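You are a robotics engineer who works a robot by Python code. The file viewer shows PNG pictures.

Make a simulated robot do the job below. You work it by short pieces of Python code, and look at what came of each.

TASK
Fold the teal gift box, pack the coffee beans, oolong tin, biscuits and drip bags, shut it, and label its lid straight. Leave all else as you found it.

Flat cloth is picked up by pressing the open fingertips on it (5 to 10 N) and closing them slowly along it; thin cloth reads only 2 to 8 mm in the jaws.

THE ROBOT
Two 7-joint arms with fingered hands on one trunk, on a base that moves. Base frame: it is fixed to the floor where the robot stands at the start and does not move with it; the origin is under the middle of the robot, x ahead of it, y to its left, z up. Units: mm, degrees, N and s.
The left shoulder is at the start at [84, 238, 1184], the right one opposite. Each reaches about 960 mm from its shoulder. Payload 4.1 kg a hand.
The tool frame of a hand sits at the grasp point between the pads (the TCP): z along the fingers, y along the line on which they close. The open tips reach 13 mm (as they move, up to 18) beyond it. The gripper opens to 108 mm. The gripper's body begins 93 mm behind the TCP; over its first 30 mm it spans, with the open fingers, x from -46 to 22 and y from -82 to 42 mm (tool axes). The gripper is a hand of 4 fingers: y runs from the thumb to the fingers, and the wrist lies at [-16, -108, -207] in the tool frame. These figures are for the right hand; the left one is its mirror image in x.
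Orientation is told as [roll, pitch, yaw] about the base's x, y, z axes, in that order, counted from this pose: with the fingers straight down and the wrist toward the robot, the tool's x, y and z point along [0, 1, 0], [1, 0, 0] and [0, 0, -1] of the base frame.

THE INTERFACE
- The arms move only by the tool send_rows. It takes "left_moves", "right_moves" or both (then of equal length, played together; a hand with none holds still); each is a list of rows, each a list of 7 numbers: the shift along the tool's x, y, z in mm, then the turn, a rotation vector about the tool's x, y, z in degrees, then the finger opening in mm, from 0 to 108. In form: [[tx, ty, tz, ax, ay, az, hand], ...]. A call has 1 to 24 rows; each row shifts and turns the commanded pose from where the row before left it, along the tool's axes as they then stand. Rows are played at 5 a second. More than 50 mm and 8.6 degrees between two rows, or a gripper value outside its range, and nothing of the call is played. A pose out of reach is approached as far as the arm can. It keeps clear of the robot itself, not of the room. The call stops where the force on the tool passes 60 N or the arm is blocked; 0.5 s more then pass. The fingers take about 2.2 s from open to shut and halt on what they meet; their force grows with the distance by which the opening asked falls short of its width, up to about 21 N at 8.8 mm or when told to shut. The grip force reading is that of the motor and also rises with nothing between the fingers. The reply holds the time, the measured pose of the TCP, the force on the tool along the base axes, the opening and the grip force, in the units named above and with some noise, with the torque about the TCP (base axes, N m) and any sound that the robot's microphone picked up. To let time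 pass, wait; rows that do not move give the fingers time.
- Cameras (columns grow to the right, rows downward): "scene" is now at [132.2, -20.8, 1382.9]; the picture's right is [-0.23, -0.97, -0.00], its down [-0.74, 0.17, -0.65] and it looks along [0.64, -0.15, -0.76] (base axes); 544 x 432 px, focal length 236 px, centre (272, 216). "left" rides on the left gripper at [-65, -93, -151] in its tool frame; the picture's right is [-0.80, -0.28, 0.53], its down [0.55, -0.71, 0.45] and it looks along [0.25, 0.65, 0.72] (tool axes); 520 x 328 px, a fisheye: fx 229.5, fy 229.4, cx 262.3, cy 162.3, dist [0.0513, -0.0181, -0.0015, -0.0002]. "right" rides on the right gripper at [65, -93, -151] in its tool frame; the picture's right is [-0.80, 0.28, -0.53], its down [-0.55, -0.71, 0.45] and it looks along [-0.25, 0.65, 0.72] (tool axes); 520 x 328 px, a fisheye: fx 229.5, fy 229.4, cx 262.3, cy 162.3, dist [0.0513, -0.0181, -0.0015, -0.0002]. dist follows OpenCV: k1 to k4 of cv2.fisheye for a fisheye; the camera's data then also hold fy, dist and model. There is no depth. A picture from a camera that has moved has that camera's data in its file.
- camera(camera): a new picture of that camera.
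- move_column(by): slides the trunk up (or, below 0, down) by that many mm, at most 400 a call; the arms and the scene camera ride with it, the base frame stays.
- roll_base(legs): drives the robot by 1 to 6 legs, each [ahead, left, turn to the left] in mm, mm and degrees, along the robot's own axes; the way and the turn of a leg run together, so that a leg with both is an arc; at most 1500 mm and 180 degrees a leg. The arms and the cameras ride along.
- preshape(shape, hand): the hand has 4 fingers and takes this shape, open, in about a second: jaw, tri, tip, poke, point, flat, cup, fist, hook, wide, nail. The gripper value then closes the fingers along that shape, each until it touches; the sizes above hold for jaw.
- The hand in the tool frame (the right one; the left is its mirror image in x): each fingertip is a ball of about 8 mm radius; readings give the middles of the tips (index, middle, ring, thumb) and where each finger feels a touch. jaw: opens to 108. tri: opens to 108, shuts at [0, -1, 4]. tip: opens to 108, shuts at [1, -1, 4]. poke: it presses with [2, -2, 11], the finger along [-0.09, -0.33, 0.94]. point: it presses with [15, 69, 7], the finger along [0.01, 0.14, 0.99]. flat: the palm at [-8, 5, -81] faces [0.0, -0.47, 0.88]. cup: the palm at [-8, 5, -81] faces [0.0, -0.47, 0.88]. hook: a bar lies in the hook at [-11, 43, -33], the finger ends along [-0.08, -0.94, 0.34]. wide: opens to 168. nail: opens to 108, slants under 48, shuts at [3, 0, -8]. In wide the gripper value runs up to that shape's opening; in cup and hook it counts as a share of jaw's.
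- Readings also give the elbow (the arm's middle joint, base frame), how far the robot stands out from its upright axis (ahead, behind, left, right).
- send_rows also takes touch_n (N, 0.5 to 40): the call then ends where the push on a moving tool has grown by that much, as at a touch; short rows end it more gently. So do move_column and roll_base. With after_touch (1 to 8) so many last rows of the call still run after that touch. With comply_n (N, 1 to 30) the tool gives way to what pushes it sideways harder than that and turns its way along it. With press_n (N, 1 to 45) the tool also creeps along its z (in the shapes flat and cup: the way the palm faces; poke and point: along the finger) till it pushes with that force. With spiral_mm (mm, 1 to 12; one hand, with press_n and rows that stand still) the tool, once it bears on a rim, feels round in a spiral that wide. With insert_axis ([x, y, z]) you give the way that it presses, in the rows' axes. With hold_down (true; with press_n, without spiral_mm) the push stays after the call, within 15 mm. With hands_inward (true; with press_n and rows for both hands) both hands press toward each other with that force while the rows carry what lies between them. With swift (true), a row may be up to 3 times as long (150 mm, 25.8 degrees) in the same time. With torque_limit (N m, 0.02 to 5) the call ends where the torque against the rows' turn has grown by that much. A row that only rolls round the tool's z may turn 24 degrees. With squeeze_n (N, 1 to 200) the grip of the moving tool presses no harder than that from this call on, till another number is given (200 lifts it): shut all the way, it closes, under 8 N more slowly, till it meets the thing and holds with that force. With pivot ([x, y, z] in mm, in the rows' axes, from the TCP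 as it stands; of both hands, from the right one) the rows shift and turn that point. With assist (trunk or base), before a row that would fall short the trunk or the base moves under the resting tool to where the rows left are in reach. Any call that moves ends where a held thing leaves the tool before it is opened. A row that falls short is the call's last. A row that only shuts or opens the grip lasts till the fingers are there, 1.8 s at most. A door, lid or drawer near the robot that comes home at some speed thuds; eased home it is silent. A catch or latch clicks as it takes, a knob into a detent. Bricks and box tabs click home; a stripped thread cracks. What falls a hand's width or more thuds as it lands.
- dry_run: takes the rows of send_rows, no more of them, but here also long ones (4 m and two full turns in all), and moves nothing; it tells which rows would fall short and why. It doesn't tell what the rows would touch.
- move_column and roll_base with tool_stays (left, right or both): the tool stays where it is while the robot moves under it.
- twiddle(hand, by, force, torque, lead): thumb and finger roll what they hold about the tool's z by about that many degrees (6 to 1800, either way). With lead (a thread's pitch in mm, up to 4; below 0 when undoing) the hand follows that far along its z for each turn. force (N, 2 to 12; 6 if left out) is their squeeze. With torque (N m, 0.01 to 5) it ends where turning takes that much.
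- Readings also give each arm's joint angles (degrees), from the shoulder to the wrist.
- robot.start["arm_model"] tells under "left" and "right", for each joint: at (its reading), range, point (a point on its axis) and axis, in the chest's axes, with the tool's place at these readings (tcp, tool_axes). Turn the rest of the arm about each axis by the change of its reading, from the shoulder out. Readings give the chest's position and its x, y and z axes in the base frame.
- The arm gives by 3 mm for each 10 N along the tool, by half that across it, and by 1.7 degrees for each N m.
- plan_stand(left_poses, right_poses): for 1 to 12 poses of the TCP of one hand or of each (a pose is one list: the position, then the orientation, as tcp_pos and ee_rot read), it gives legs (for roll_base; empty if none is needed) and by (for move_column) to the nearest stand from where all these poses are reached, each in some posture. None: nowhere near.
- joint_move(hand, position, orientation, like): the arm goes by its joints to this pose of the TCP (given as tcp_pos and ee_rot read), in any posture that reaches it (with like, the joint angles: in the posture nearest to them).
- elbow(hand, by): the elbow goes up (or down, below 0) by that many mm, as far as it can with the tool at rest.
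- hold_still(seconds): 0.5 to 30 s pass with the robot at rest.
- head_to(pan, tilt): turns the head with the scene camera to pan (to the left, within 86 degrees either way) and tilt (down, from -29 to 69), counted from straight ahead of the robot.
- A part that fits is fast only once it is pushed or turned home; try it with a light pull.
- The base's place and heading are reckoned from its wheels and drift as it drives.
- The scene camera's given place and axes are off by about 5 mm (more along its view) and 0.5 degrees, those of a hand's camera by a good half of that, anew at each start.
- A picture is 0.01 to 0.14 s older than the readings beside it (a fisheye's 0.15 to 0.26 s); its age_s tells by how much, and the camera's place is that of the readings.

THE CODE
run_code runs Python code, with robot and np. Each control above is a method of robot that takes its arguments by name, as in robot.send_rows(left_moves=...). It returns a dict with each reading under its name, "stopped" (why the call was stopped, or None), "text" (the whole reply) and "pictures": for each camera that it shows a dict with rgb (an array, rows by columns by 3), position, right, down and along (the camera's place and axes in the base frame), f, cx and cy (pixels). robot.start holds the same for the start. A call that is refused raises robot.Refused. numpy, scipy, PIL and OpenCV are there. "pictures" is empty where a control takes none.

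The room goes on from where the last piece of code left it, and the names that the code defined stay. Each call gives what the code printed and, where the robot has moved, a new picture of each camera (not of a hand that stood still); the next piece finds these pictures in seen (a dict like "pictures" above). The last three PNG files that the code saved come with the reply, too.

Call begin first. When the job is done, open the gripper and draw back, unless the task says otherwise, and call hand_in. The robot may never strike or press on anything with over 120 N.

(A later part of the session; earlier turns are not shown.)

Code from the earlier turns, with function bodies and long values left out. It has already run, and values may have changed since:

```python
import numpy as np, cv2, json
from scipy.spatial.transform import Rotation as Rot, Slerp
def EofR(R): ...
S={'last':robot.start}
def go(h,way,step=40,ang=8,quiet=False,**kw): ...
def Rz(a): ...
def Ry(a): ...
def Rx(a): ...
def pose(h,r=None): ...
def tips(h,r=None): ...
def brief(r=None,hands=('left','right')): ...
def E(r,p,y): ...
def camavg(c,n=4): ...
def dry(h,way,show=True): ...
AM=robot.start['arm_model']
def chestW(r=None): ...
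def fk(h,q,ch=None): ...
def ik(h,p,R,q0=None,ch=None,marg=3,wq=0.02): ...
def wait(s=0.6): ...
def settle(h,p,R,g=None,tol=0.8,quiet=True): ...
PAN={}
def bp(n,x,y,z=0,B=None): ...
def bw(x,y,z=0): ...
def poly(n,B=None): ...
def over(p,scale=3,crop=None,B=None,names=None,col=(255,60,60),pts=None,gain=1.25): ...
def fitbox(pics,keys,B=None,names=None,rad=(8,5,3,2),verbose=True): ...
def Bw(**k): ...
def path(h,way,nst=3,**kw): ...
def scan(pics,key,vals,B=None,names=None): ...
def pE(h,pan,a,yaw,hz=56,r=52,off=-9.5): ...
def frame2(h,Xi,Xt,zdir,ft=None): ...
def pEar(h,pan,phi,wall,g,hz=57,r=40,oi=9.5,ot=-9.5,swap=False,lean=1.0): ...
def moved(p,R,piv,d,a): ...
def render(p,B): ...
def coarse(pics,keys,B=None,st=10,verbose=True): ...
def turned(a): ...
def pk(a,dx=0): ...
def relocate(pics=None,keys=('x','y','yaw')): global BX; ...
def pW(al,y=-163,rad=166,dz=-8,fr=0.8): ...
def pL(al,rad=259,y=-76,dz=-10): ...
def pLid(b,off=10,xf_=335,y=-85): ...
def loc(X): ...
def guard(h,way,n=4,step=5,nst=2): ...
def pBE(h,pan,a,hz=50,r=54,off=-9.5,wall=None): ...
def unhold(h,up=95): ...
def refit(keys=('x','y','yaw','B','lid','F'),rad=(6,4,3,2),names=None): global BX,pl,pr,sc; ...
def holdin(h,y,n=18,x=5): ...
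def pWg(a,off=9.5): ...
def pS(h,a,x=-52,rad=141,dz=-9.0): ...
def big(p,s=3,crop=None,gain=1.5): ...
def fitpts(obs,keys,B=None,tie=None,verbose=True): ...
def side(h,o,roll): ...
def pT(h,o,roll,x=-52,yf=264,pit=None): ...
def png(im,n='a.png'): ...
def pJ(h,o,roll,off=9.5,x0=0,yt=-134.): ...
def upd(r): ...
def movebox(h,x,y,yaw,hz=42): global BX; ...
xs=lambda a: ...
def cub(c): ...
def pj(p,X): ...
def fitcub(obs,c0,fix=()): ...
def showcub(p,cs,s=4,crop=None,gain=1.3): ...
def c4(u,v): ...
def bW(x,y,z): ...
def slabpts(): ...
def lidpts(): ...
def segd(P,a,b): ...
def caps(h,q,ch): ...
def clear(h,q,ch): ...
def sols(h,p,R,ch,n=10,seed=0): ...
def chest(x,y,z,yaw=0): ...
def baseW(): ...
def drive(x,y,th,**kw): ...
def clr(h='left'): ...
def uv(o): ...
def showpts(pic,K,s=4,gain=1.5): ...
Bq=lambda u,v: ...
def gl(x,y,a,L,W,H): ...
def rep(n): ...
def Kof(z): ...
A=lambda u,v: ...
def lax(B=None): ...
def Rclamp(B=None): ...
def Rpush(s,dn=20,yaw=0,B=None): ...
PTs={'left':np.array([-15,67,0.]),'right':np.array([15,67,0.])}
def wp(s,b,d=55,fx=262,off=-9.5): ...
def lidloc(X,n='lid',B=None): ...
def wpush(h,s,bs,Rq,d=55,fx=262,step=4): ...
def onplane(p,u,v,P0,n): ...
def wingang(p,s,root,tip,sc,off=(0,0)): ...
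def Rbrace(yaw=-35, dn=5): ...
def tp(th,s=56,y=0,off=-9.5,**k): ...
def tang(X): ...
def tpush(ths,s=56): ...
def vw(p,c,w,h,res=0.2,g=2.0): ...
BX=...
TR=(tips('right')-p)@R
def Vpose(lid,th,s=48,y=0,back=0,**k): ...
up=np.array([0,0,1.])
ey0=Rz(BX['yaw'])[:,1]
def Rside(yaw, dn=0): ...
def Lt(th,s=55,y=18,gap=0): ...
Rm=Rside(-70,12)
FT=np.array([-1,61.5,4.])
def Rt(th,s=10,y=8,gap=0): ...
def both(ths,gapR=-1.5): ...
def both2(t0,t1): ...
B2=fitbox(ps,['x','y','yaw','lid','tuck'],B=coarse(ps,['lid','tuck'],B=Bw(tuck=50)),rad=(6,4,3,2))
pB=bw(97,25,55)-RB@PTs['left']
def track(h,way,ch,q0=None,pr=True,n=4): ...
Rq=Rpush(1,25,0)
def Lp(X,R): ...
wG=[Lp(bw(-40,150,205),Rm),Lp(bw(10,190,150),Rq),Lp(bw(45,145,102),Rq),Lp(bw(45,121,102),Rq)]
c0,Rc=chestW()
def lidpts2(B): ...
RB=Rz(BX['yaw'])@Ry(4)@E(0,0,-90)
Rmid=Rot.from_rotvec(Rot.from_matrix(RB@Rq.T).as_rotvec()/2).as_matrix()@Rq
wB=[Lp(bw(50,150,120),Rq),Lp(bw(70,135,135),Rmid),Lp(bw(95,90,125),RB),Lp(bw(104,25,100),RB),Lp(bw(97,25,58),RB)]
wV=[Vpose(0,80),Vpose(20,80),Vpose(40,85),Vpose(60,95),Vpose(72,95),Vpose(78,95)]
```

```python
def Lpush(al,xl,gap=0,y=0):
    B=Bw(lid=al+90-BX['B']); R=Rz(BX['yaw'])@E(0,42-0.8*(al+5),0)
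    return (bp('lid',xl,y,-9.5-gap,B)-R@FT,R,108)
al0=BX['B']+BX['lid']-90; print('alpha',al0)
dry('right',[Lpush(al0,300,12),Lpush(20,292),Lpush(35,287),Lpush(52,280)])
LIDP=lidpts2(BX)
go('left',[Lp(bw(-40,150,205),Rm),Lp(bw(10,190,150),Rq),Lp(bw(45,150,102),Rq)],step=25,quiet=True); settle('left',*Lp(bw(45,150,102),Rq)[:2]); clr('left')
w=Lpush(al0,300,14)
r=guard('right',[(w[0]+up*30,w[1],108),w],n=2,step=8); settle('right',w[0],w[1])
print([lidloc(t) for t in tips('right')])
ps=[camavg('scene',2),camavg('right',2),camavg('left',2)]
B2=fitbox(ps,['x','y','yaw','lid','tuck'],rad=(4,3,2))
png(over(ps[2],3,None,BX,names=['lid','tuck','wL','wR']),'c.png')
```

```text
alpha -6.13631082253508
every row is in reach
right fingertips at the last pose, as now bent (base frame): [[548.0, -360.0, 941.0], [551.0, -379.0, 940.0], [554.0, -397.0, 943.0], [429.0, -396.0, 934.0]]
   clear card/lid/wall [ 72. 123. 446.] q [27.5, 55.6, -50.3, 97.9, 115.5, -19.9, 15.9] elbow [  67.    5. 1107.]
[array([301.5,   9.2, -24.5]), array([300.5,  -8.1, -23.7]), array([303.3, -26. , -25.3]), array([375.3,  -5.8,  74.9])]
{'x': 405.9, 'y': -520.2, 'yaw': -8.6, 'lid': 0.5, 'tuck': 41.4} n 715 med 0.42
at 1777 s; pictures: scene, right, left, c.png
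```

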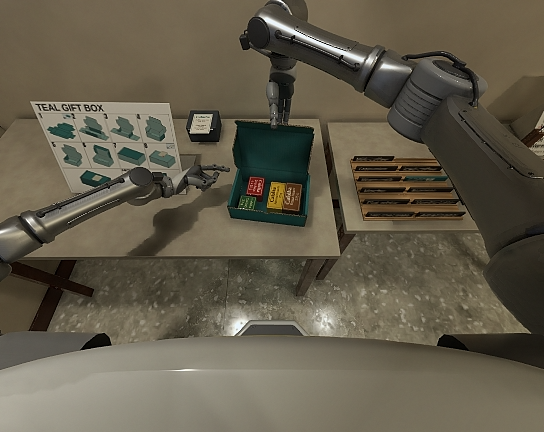

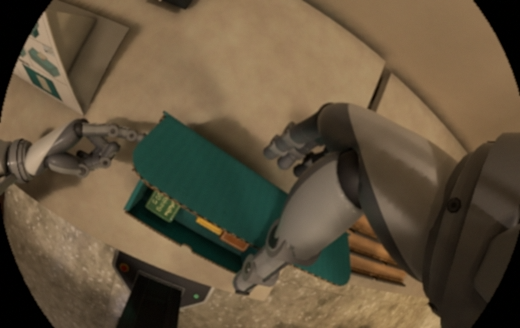

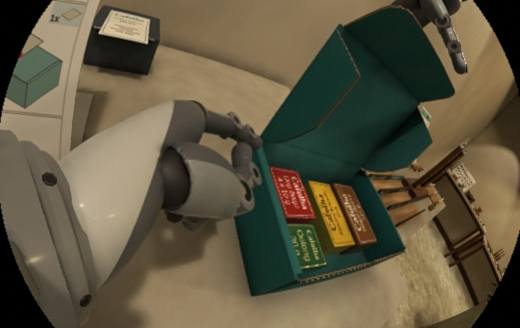

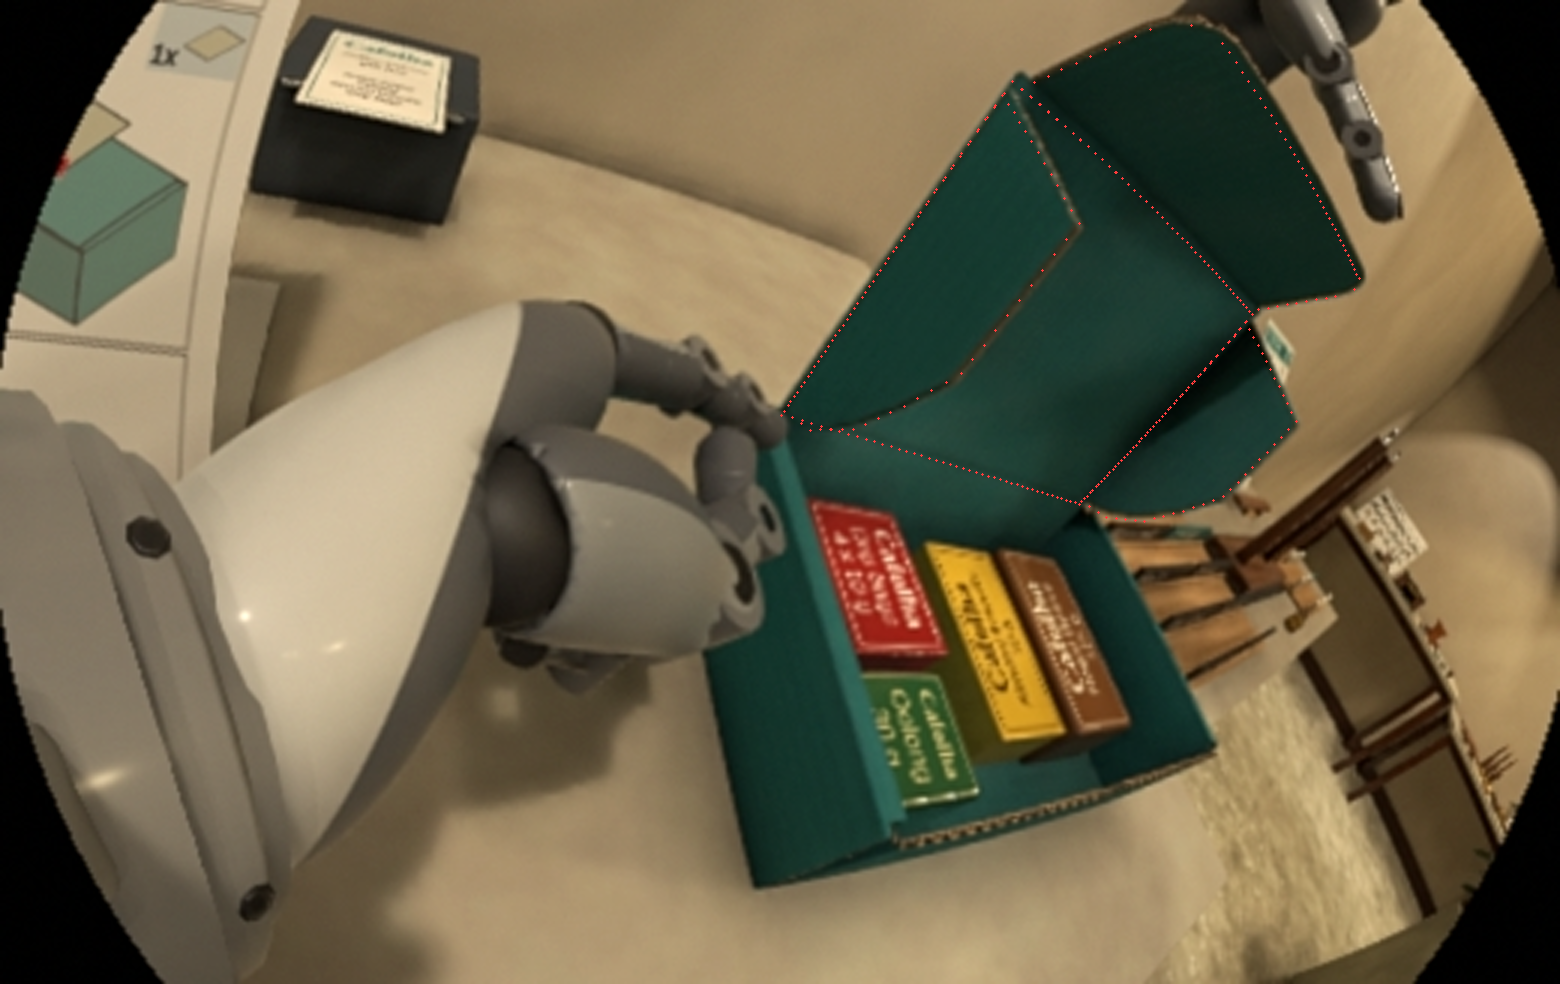

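```python
BX.update({k:B2[k] for k in('x','y','yaw','lid','tuck')})
r=path('right',[Lpush(-5,301,1),Lpush(3,298),Lpush(11,294),Lpush(19,290)],step=4,nst=3); brief(r,('right',))
ps=[camavg('scene',2),camavg('right',2),camavg('left',2)]
B2=fitbox(ps,['x','y','yaw','lid','tuck','B'],B=Bw(lid=25),rad=(6,4,3,2))
print([lidloc(t,B=B2) for t in tips('right')])
png(over(ps[2],3,None,B2,names=['lid','tuck','wL','wR']),'c.png')
```

```text
t 1783.2 stopped None
  right [ 405.2 -518.7 1014.2] [ 0.2 23.4 -8.6] F [ 2.3 -0.2 -0.2] w 102.4 gf 0.2 jaw elb [ 259. -857. 1225.]
   > right_touch: [[8.8, 54.8, 7.1], [-9.9, 56.2, 7.8], -, -]
{'x': 410.9, 'y': -521.2, 'yaw': -8.0, 'lid': 27.5, 'tuck': 23.9, 'B': 82.6} n 699 med 0.77
[array([294.5,  10.1,  -5.1]), array([292.6,  -9.2,  -5.4]), array([294.6, -26.4,  -8.1]), array([378.2,  -5. ,  82.3])]
at 1784 s; pictures: scene, right, c.png
```

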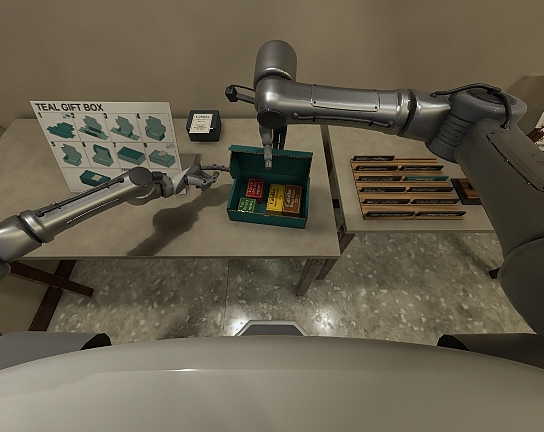

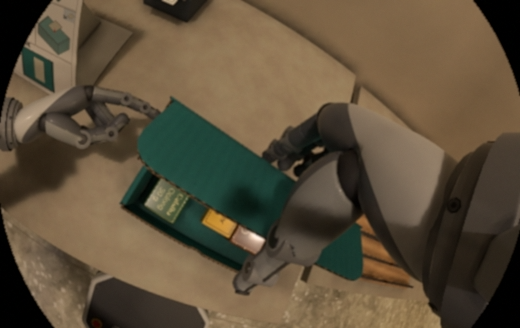

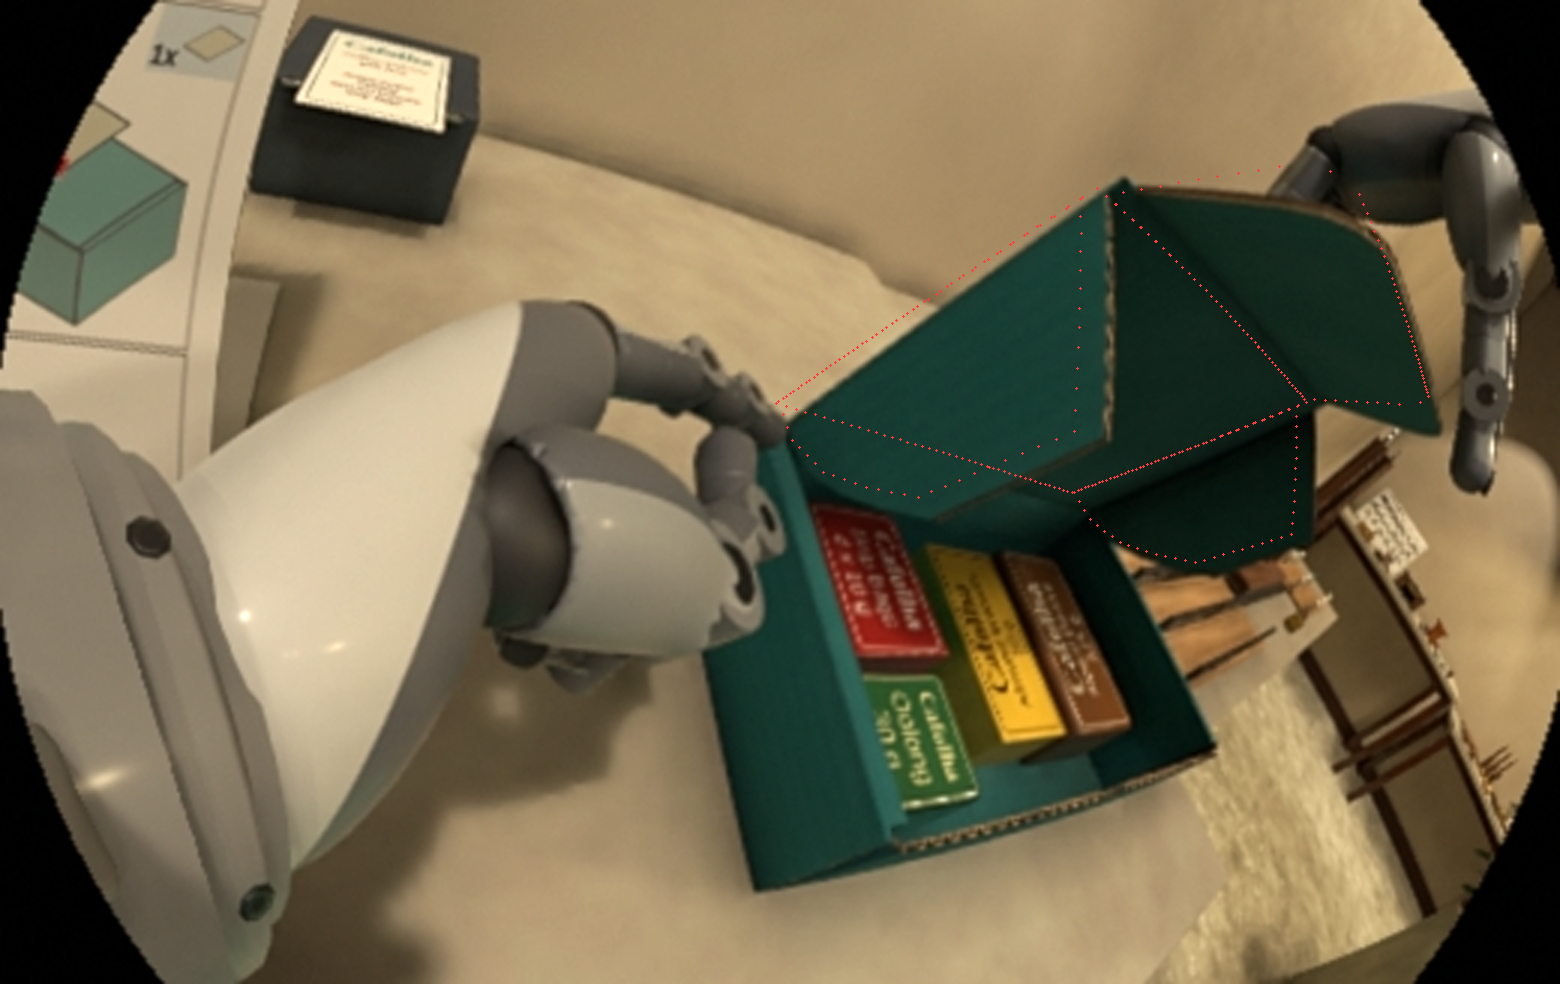

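```python
B2=fitbox(ps,['lid','tuck','B'],B=coarse(ps,['lid','tuck','B'],B=Bw(lid=20,B=89)),rad=(5,4,3,2))
B2=fitbox(ps,['x','y','yaw','lid','tuck','B'],B=B2,rad=(3,2))
print([lidloc(t,B=B2) for t in tips('right')])
png(over(ps[2],3,None,B2,names=['lid','tuck','wL','wR']),'c.png')
BX.update({k:B2[k] for k in('x','y','yaw','lid','tuck','B')})
print(lidloc(bw(35,121,105),'wL'))
```

```text
coarse {'lid': 18.0, 'tuck': 37.7, 'B': 88.3}
{'lid': 12.8, 'tuck': 40.4, 'B': 91.8} n 623 med 0.5
{'x': 404.6, 'y': -521.2, 'yaw': -8.6, 'lid': 15.1, 'tuck': 39.4, 'B': 90.0} n 630 med 0.49
[array([289.8,  11.5,  -7.8]), array([287.9,  -7.8,  -8.5]), array([290. , -24.9, -11.2]), array([365.5,  -4.7,  86.5])]
[196.9 150.4  -7. ]
at 1784 s; pictures: c.png
```

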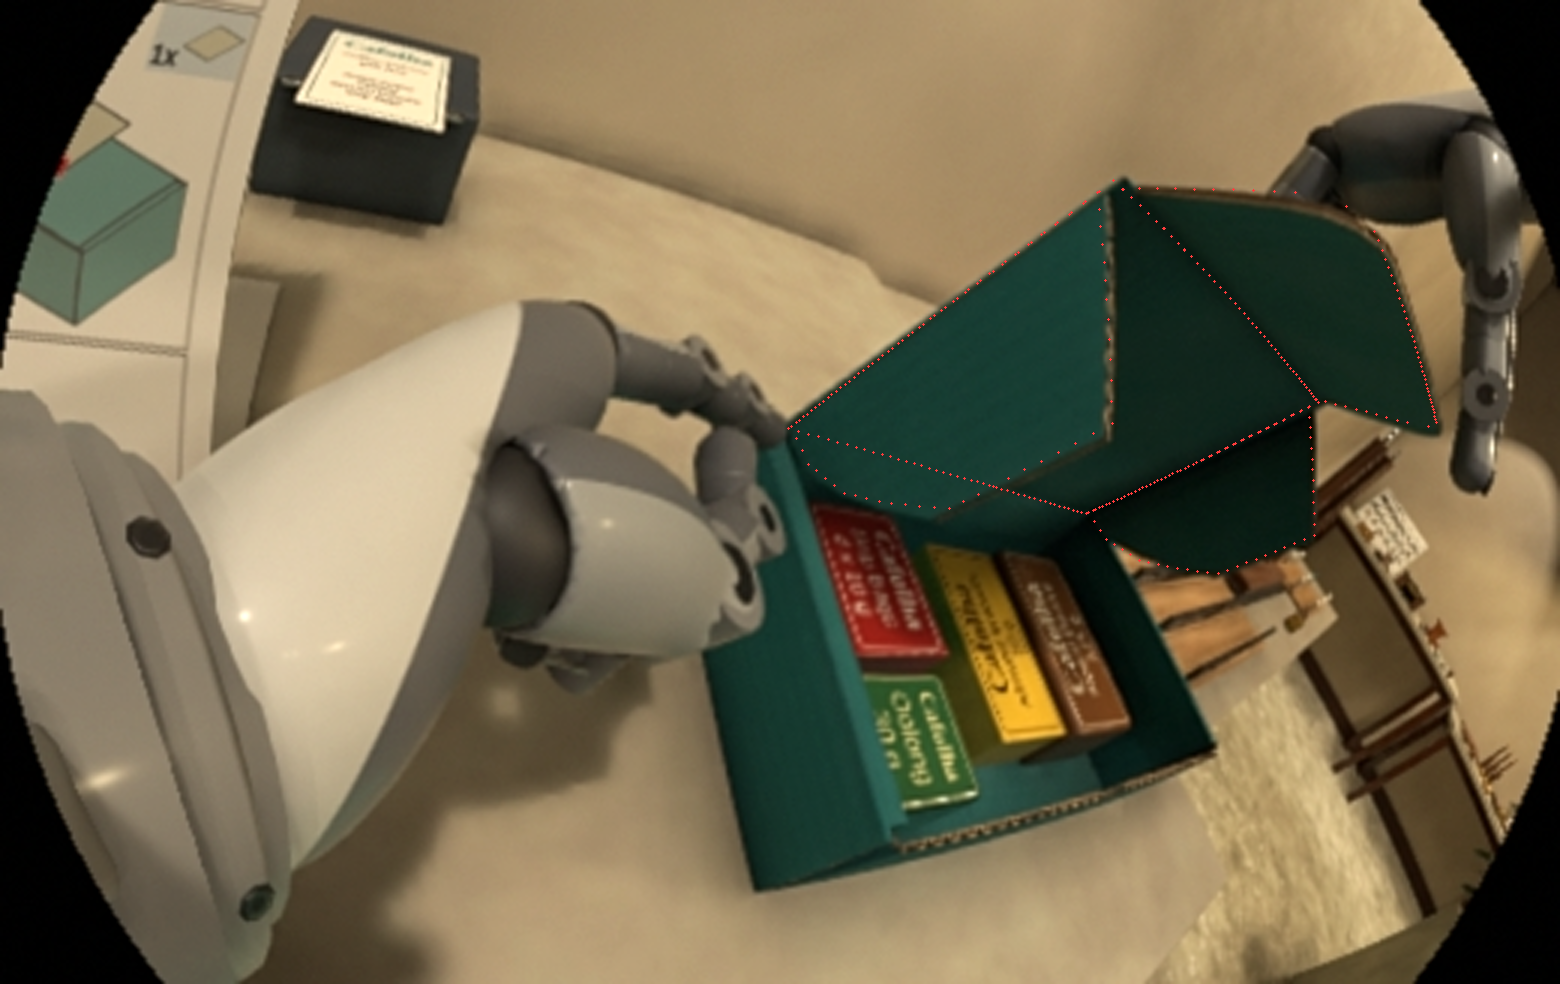

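```python
def Lpush(al,xl,gap=0,y=0):
    B=Bw(lid=al+90-BX['B']); R=Rz(BX['yaw'])@E(0,40-0.8*(al+2),0)
    return (bp('lid',xl,y,-9.5-gap,B)-R@np.array([-1,59.5,4]),R,108)
r=path('right',[Lpush(23,287)],step=4,nst=2)
g=Lp(bw(27,121.5,95),Rq)
guard('left',[Lp(bw(27,132,95),Rq),g],n=2.5,step=4); brief()
print(loc(tips('left')[0]))
r=guard('right',[Lpush(30,285),Lpush(37,283)],n=3,step=3); brief()
ps=[camavg('scene',2),camavg('right',2),camavg('left',2)]
B2=fitbox(ps,['lid','tuck','B'],B=coarse(ps,['lid'],B=Bw(lid=36)),rad=(5,4,3,2))
B2=fitbox(ps,['x','y','yaw','lid','tuck','B'],B=B2,rad=(3,2))
png(big(ps[2],3,gain=1.6),'c.png'); png(big(ps[0],6,(200,120,340,240),gain=1.6),'a.png')
```

```text
t 1788.1 stopped None
  left [ 383.5 -387.7  869.6] [-65.1   6.   -8.6] F [-0.9  0.8 -0.1] w 0.2 gf 0.1 point elb [  71.    5. 1120.]
  right [ 388.6 -518.6 1004.7] [-0.  19.9 -8.6] F [ 1.6 -0.1  0.4] w 103.7 gf 0.0 jaw elb [ 258. -861. 1218.]
   > left_touch: [[-19.5, 73.9, 6.4], -, -, -]
   > right_touch: [[8.7, 47.8, 10.8], -, -, -]
[ 28.7 122.5  94.3]
t 1791.5 stopped None
  left [ 383.6 -387.6  869.4] [-65.1   6.   -8.6] F [ 0.4  0.5 -0.2] w 0.2 gf 0.2 point elb [  71.    5. 1119.]
  right [ 357.9 -512.7  976. ] [-0.1  8.5 -8.7] F [ 2.4 -0.7  1.6] w 103.6 gf 0.1 jaw elb [ 247. -858. 1187.]
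   > left_touch: [[-19.1, 75.3, 5.8], -, -, -]
   > right_touch: [[8.2, 48.5, 10.8], -, -, -]
coarse {'lid': 36.5}
{'lid': 25.6, 'tuck': 41.3, 'B': 98.7} n 504 med 1.25
{'x': 400.3, 'y': -519.7, 'yaw': -7.9, 'lid': 29.2, 'tuck': 41.3, 'B': 95.3} n 579 med 0.68
at 1792 s; pictures: scene, right, left, c.png, a.png
```

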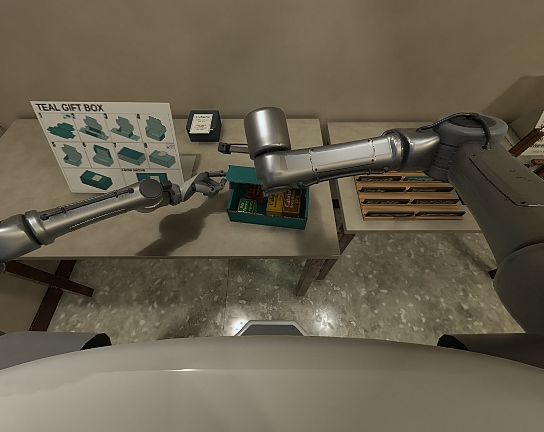

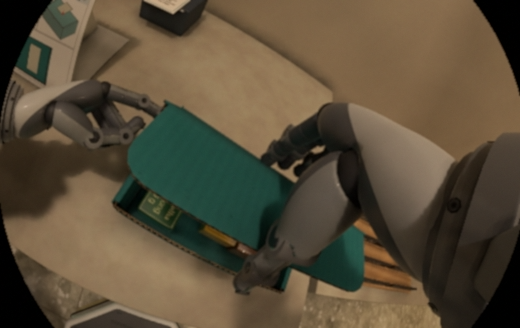

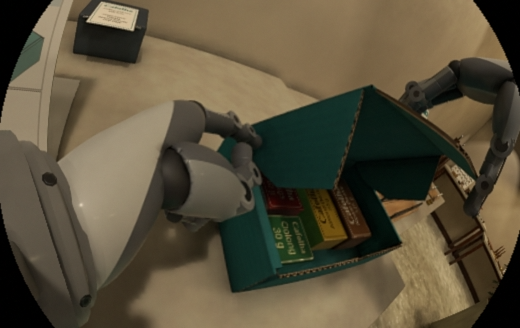

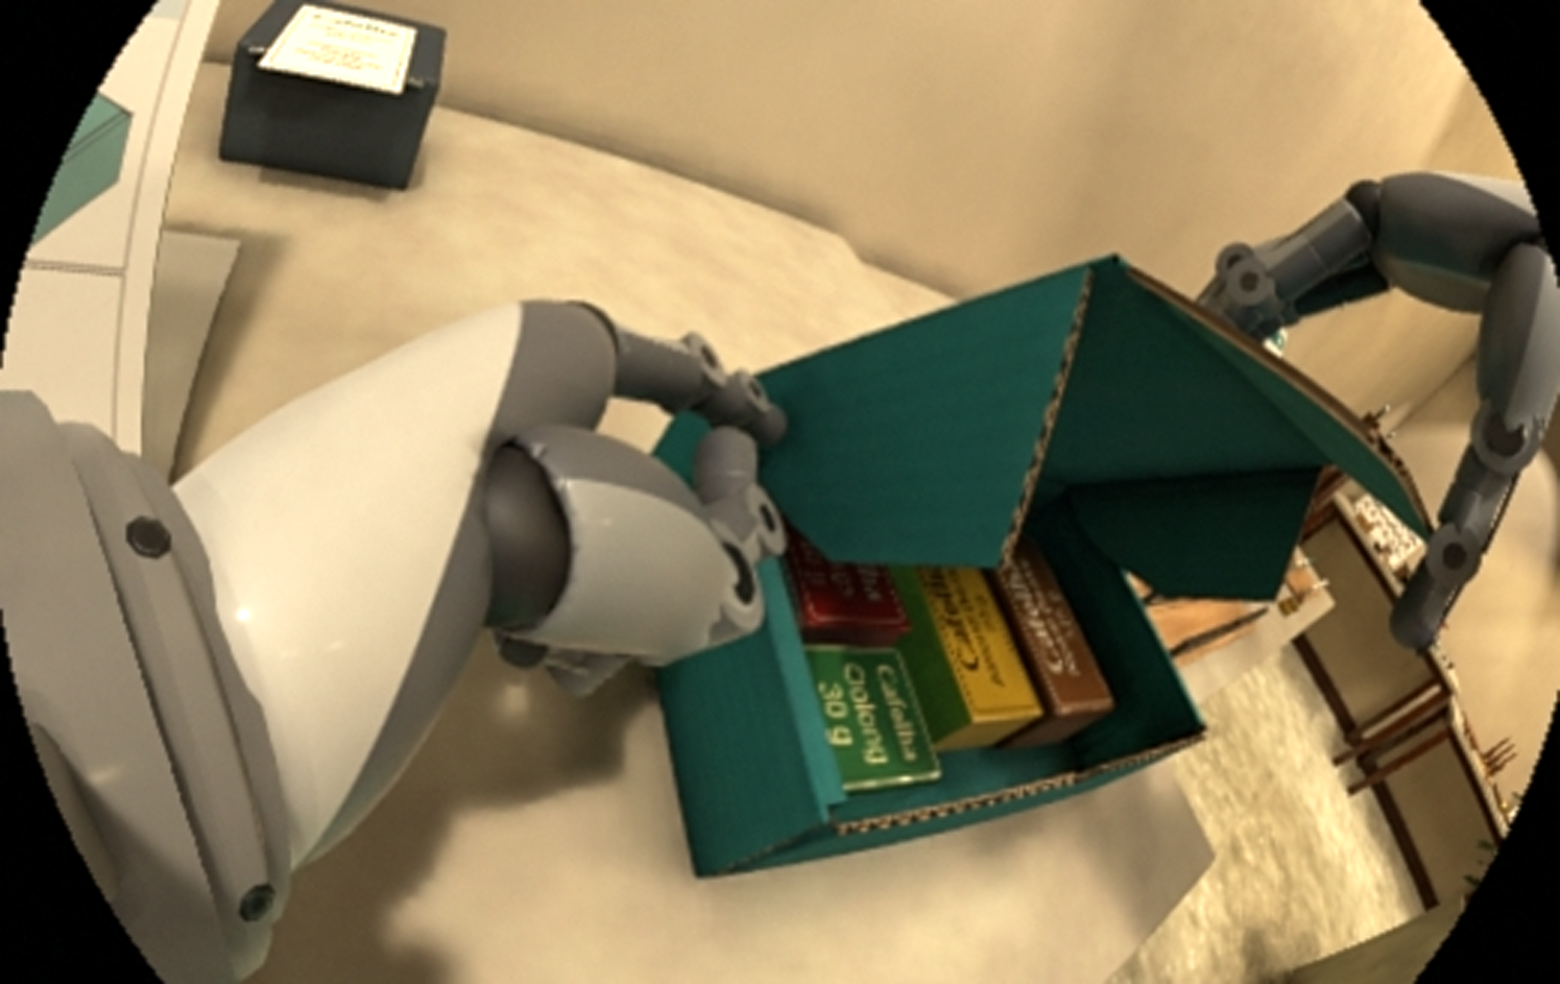

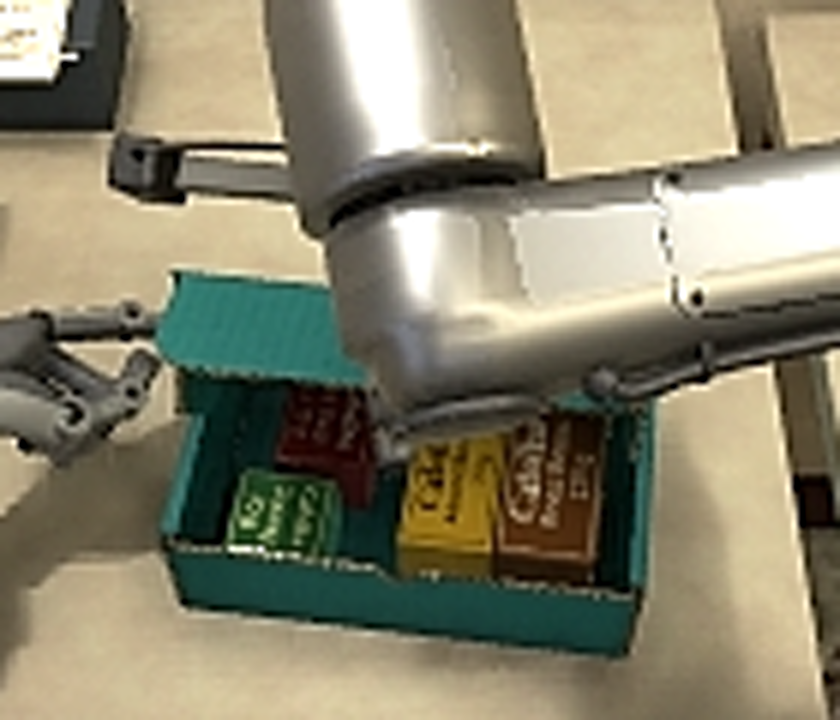

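```python
r=guard('right',[Lpush(44,281),Lpush(52,280)],n=3,step=3); brief()
ps=[camavg('scene',2),camavg('right',2),camavg('left',2)]
B2=fitbox(ps,['x','y','yaw','lid','tuck','B'],B=coarse(ps,['x','lid'],B={**B2,'lid':46,'B':92}),rad=(5,4,3,2))
png(over(ps[2],3,None,B2,names=['lid','tuck','wL','wR','F']if 'F' in PAN else None,gain=1.6),'c.png'); png(big(ps[0],6,(200,120,340,240),gain=1.6),'a.png')
```

```text
t 1795.4 stopped None
  left [ 382.6 -387.7  869.4] [-65.1   6.   -8.5] F [0.  1.5 0.1] w 0.2 gf 0.1 point elb [  72.    3. 1117.]
  right [ 334.2 -507.   941.7] [ 0.2 -3.2 -8.7] F [0.8 0.3 2.3] w 102.5 gf 0.0 jaw elb [ 241. -849. 1155.]
   > left_touch: [[-20.0, 72.5, 5.8], -, -, -]
   > right_touch: [[8.0, 51.0, 10.1], -, -, -]
coarse {'x': 395.5, 'lid': 47.1}
{'x': 395.1, 'y': -519.5, 'yaw': -8.0, 'lid': 49.7, 'tuck': 43.0, 'B': 89.9} n 606 med 0.54
at 1795 s; pictures: scene, right, c.png, a.png
```

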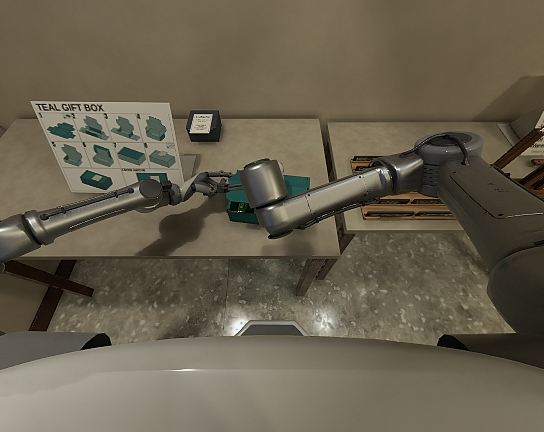

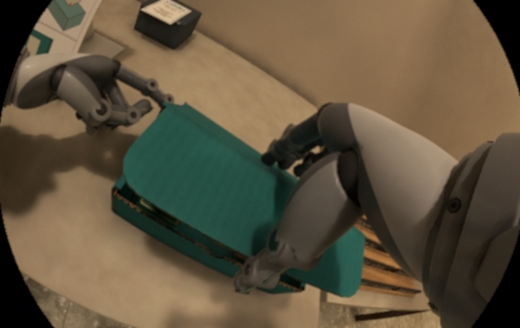

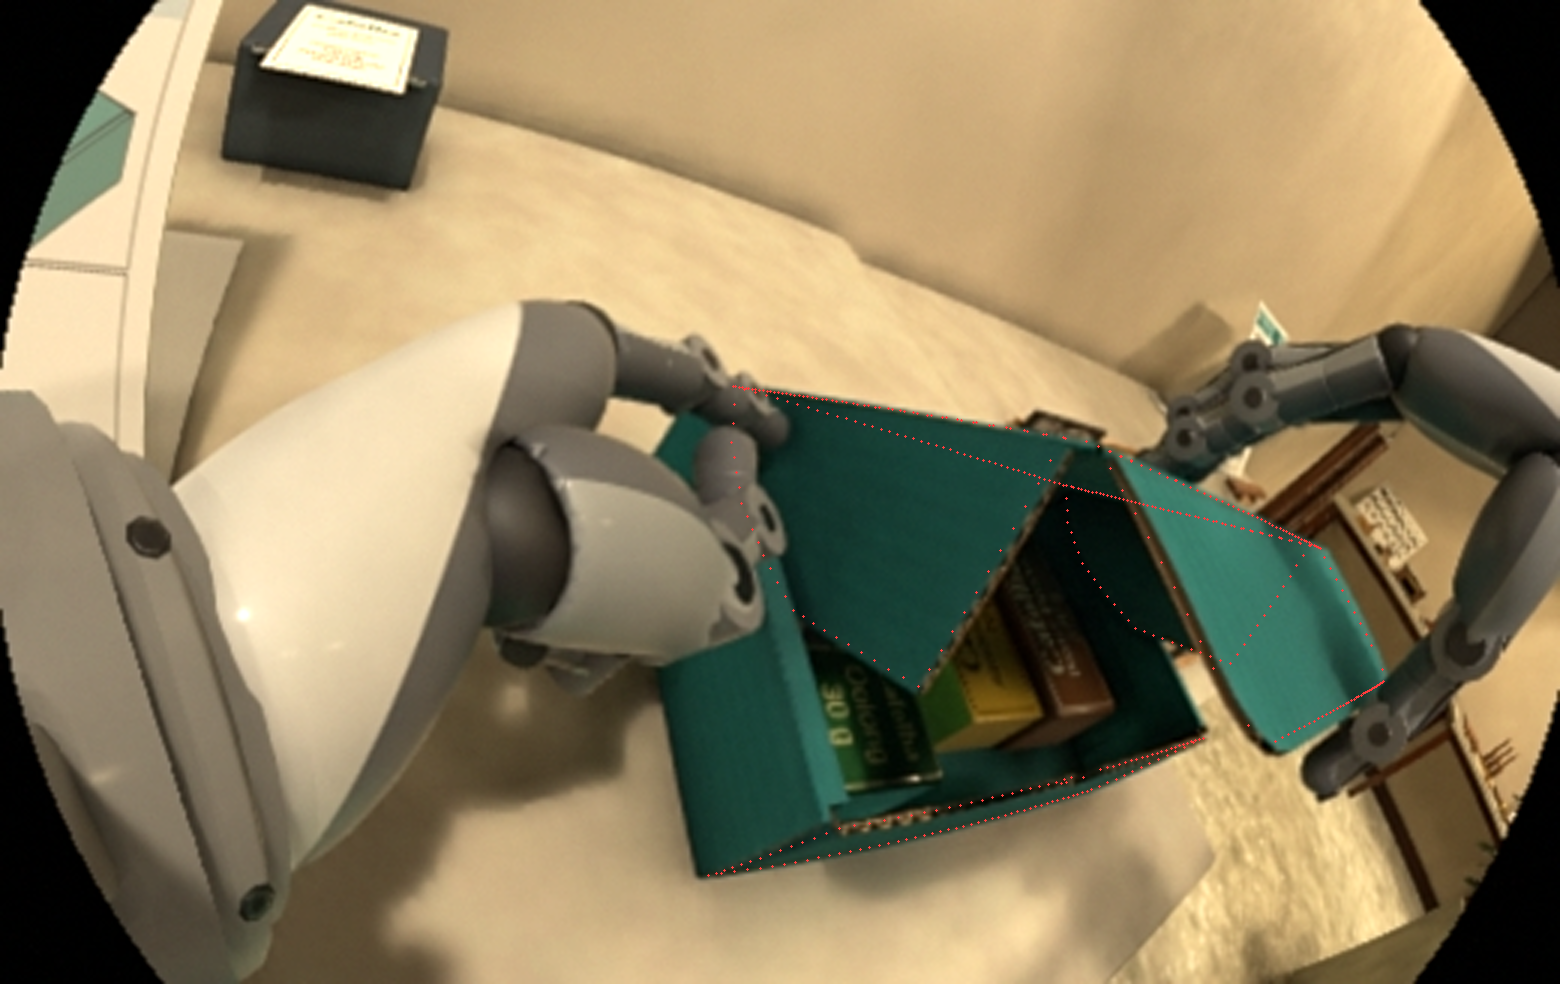

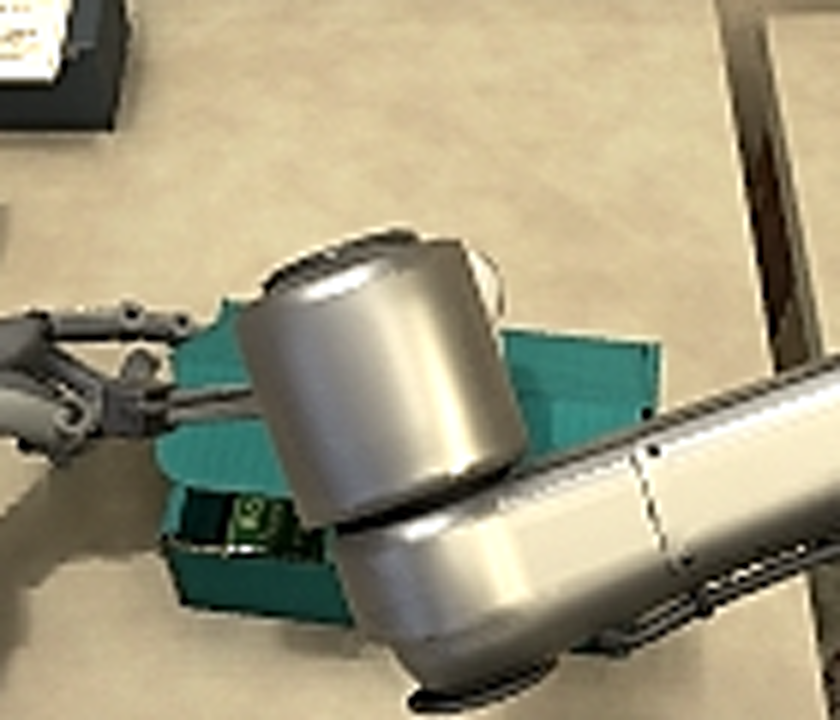

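```python
BX.update({k:B2[k] for k in('x','y','yaw','lid','tuck','B')})
p,R=pose('left'); path('left',[(p+ey0*30+up*8,R,108)],step=8,nst=0)
w=Lpush(33,288)
path('right',[Lpush(42,288),w,(w[0]-w[1][:,2]*30,w[1],108),(w[0]-w[1][:,2]*100,w[1],108)],step=8,nst=3)
wait(1)
ps=[camavg('scene',2),camavg('right',2),camavg('left',2)]
B2=fitbox(ps,['x','y','yaw','lid','tuck','B'],B=coarse(ps,['lid','B'],B=Bw(lid=35)),rad=(5,4,3,2))
png(over(ps[2],3,None,B2,names=['lid','tuck','wL','wR','F'],gain=1.6),'c.png'); brief()
```

```text
coarse {'lid': 32.6, 'B': 90.6}
{'x': 394.0, 'y': -520.2, 'yaw': -7.9, 'lid': 32.7, 'tuck': 45.1, 'B': 90.0} n 688 med 0.45
t 1802.7 stopped None
  left [ 386.2 -359.3  878. ] [-65.1   6.   -8.7] F [ 0.1 -0.3  0.2] w 0.2 gf 0.0 point elb [  54.   11. 1115.]
  right [ 374.7 -516.7 1086.8] [-0.5 11.8 -7.9] F [-0.1 -0.7  0.3] w 104.2 gf 0.0 jaw elb [ 265. -862. 1273.]
at 1803 s; pictures: scene, right, left, c.png
```

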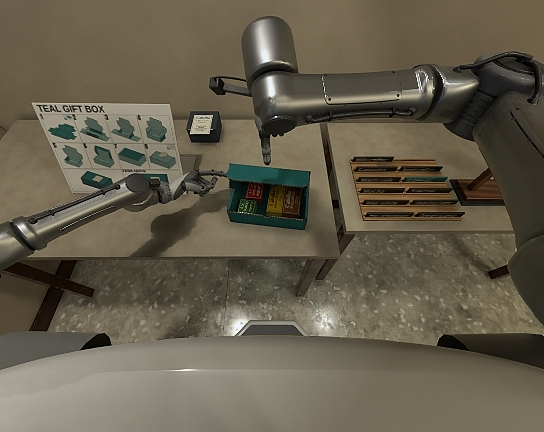

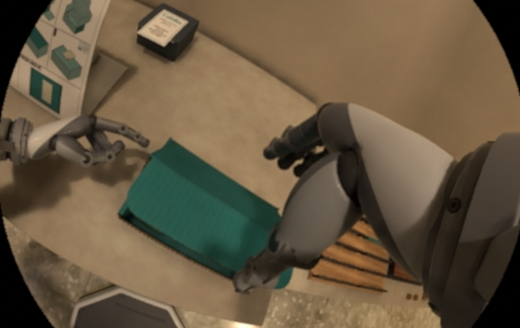

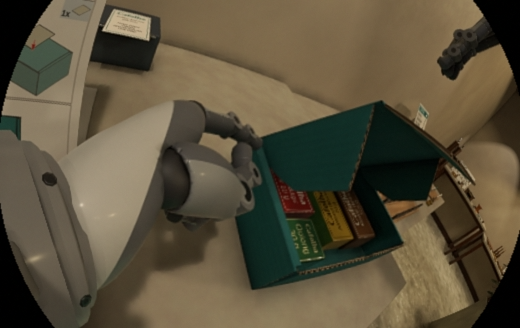

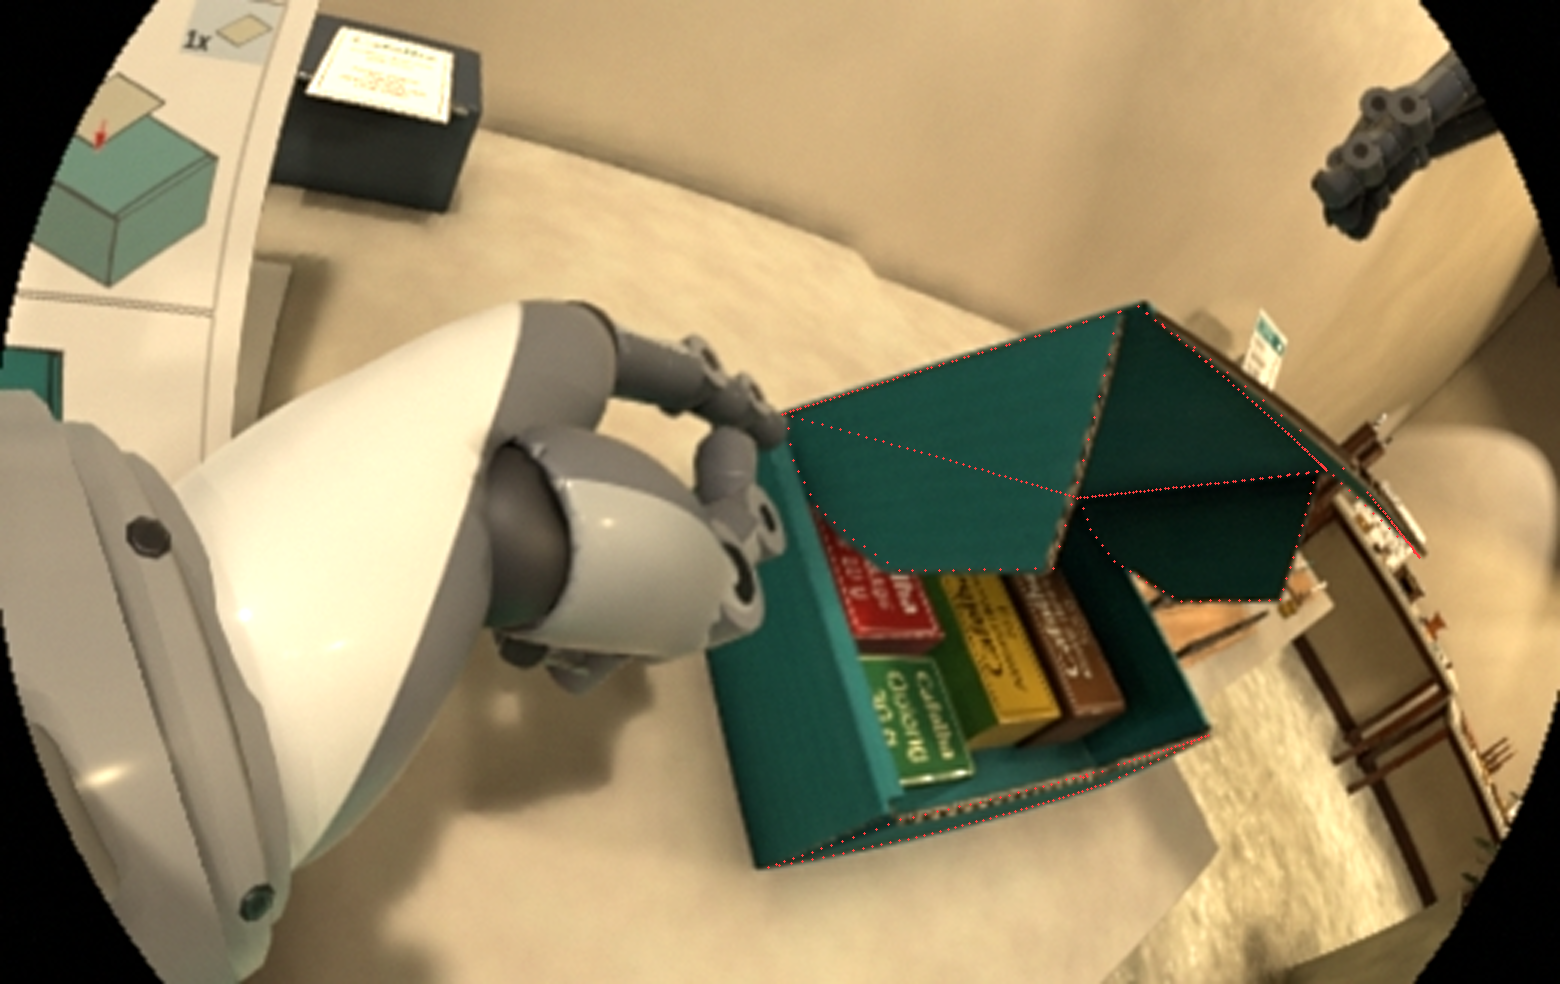

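```python
BX.update({k:B2[k] for k in('x','y','yaw','lid','tuck','B')}); LIDP=lidpts2(BX)
ex0=Rz(BX['yaw'])[:,0]; ey0=Rz(BX['yaw'])[:,1]
RBr=Rz(BX['yaw'])@Ry(12)@E(0,0,81.4); CB=np.array([2.5,0,3.5])
def Br(x,y,z): return (bw(x,y,z)-RBr@CB,RBr,70)
p,R=pose('right')
wbr=[(p+np.array([70,-10,0]),Rz(BX['yaw'])@E(0,8,40),70),Br(125,5,210),Br(112,5,90),Br(104,5,46)]
dry('right',wbr); track('right',wbr,chestW())
RT=Rside(-55,40)
def LT(al,th,s=40,y=12,gap=0,Bk=86):
    B=Bw(B=Bk,lid=al+90-Bk,tuck=th); return Lp(bp('tuck',312+s,y,-9.5-gap,B),RT)
wlt=[Lp(bw(0,190,170),Rq),Lp(bw(-45,150,275),RT),LT(33,45,gap=35,Bk=90),LT(33,45,Bk=90),LT(45,75),LT(58,95),LT(69,96)]
dry('left',wlt); track('left',wlt,chestW())
for w in wlt: print(loc(w[0]+w[1]@PTs['left']))
```

```text
every row is in reach
right fingertips at the last pose, as now bent (base frame): [[635.0, -287.0, 827.0], [654.0, -286.0, 823.0], [672.0, -285.0, 822.0], [654.0, -409.0, 829.0]]
   right [ 445. -527. 1087.] q [ 76.  40. -70. 110.  61. -73.  54.] err 0.0 clr [340. 162. 400.] elb [ 256. -898. 1281.]
   right [ 522. -533.  994.] q [ 69.  28. -58.  68.  97. -66. -26.] err 0.0 clr [302. 147. 281.] elb [ 262. -837. 1217.]
   right [ 509. -531.  874.] q [ 62.  21. -61.  59.  94. -59. -35.] err 0.0 clr [293.  65. 284.] elb [ 246. -811. 1158.]
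   right [ 501. -530.  830.] q [ 60.  19. -61.  54.  94. -57. -39.] err 0.0 clr [292.  35. 296.] elb [ 238. -796. 1138.]
left hand would fall short: row 2 (row 2: joint 4 at its end (1 is at the shoulder); short by 7.0 mm and 2.0 degrees; another posture of the arm reaches the last pose; with assist the robot looks for a place from which the rows are in reach)
left fingertips at the last pose, as now bent (base frame): [[463.0, -374.0, 874.0], [365.0, -382.0, 893.0], [353.0, -373.0, 885.0], [422.0, -379.0, 890.0]]
   left [ 354. -316.  945.] q [ 23.  69. -47. 112. 119. -18.  19.] err 0.0 clr [101. 114. 474.] elb [  21.   58. 1174.]
   left [ 306. -387. 1045.] q [ 106.   47. -144.  141.  161.   72.   29.] err 41.5 clr [184. 103. 523.] elb [ 245. -145. 1446.]
   left [ 298. -526. 1028.] q [  -5.   -9.  -25.  141.  161.   80. -119.] err 40.5 clr [273.  71. 552.] elb [-115. -351.  926.]
   left [ 290. -525.  993.] q [  6.  17. -39. 139. 161.  80. -87.] err 24.2 clr [379.  84. 627.] elb [ -46. -192.  935.]
   left [ 268. -521.  943.] q [ 20.  35. -58. 137. 161.  79. -58.] err 20.6 clr [359.  86. 640.] elb [  38.  -96. 1000.]
   left [ 259. -520.  896.] q [ 24.  38. -67. 132. 161.  76. -49.] err 11.4 clr [339.  97. 651.] elb [  62.  -82. 1021.]
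   left [ 252. -519.  864.] q [ 25.  39. -70. 129. 161.  74. -45.] err 4.0 clr [328. 109. 652.] elb [  67.  -81. 1024.]
[ -0. 190. 170.]
[-45. 150. 275.]
[-34.4  12.  257.5]
[-41.7  12.  223.3]
[-64.2  12.  173.1]
[-73.6  12.  125.7]
[-79.9  12.   93.9]
at 1803 s; pictures: scene
```

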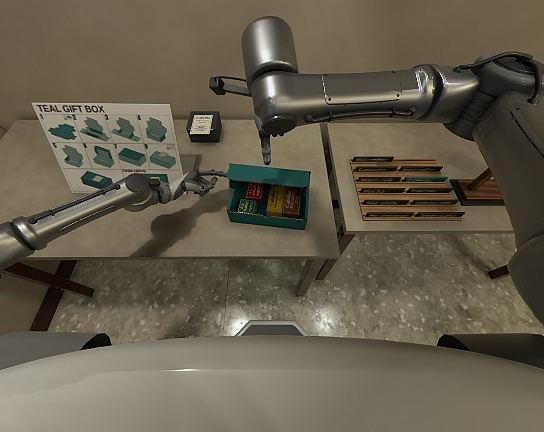

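```python
rgL=np.array(AM['left']['range'])
def scan(R):
    global RT
    RT=R; way=[Lp(bw(0,190,170),Rq),Lp(bw(-40,150,275),RT),LT(33,45,gap=35,Bk=90),LT(33,45,Bk=90),LT(50,85),LT(69,96)]
    q=np.array(S['last']['left_joint angles'],float); ch=chestW(); p0,R0_,_,_=fk('left',q,ch); em=0; mg=999; cc=999
    for w in way:
        for t in(0.33,0.66,1):
            p=p0+(w[0]-p0)*t; Rr=R0_@Rot.from_rotvec(Rot.from_matrix(R0_.T@w[1]).as_rotvec()*t).as_matrix()
            q,e,a=ik('left',p,Rr,q,ch); em=max(em,e+a); mg=min(mg,np.min(np.minimum(q-rgL[:,0],rgL[:,1]-q))); cc=min(cc,clear('left',q,ch)[0])
        p0,R0_=w[0],w[1]
    d=Rz(-BX['yaw'])@R@np.array([0,.14,.99])
    return round(em,1),round(mg),round(cc),round(np.degrees(np.arcsin(-d@[0.2,0,.98]))),round(np.degrees(np.arcsin(-d@[-.96,0,.28]))),q.round()
for yaw in(-60,-90):
    for tilt in(20,35):
        for roll in(0,-30):
            print(yaw,tilt,roll,scan(Rz(BX['yaw'])@Ry(-tilt)@Rx(roll)@E(0,0,yaw)))
for yw,dn in((-60,25),(-70,35)):
    print('side',yw,dn,scan(Rside(yw,dn)))
```

```text
-60 20 0 (np.float64(0.0), 7, 106, 54, 40, array([ 21.,  49., -62., 125.,  16., -43.,  10.]))
-60 20 -30 (np.float64(0.0), 21, 106, 40, 32, array([ 13.,  44., -40., 111.,  93., -28., -60.]))
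-60 35 0 (np.float64(0.0), 6, 106, 39, 55, array([  7.,  42., -54., 122.,  -1., -34.,   0.]))
-60 35 -30 (np.float64(0.0), 21, 106, 30, 42, array([  6.,  37., -31., 108., 100., -32., -86.]))
-90 20 0 (np.float64(0.0), 19, 106, 58, 36, array([ 35.,  49., -61., 121.,  55., -48., -33.]))
-90 20 -30 (np.float64(0.0), 32, 106, 42, 28, array([ 22.,  39., -35.,  99., 104., -54., -90.]))
-90 35 0 (np.float64(0.0), 11, 106, 43, 51, array([ 26.,  49., -60., 124.,  33., -42., -33.]))
-90 35 -30 (np.float64(0.0), 30, 106, 33, 38, array([  17.,   38.,  -32.,  103.,  102.,  -50., -103.]))
side -60 25 (np.float64(19.4), 3, 106, 17, 42, array([  52.,   38., -108.,  125.,  144.,   79.,   -0.]))
side -70 35 (np.float64(14.3), 3, 106, 28, 33, array([  73.,   33., -126.,  127.,  154.,   79.,    8.]))
at 1803 s; pictures: none, as the robot has not moved
```

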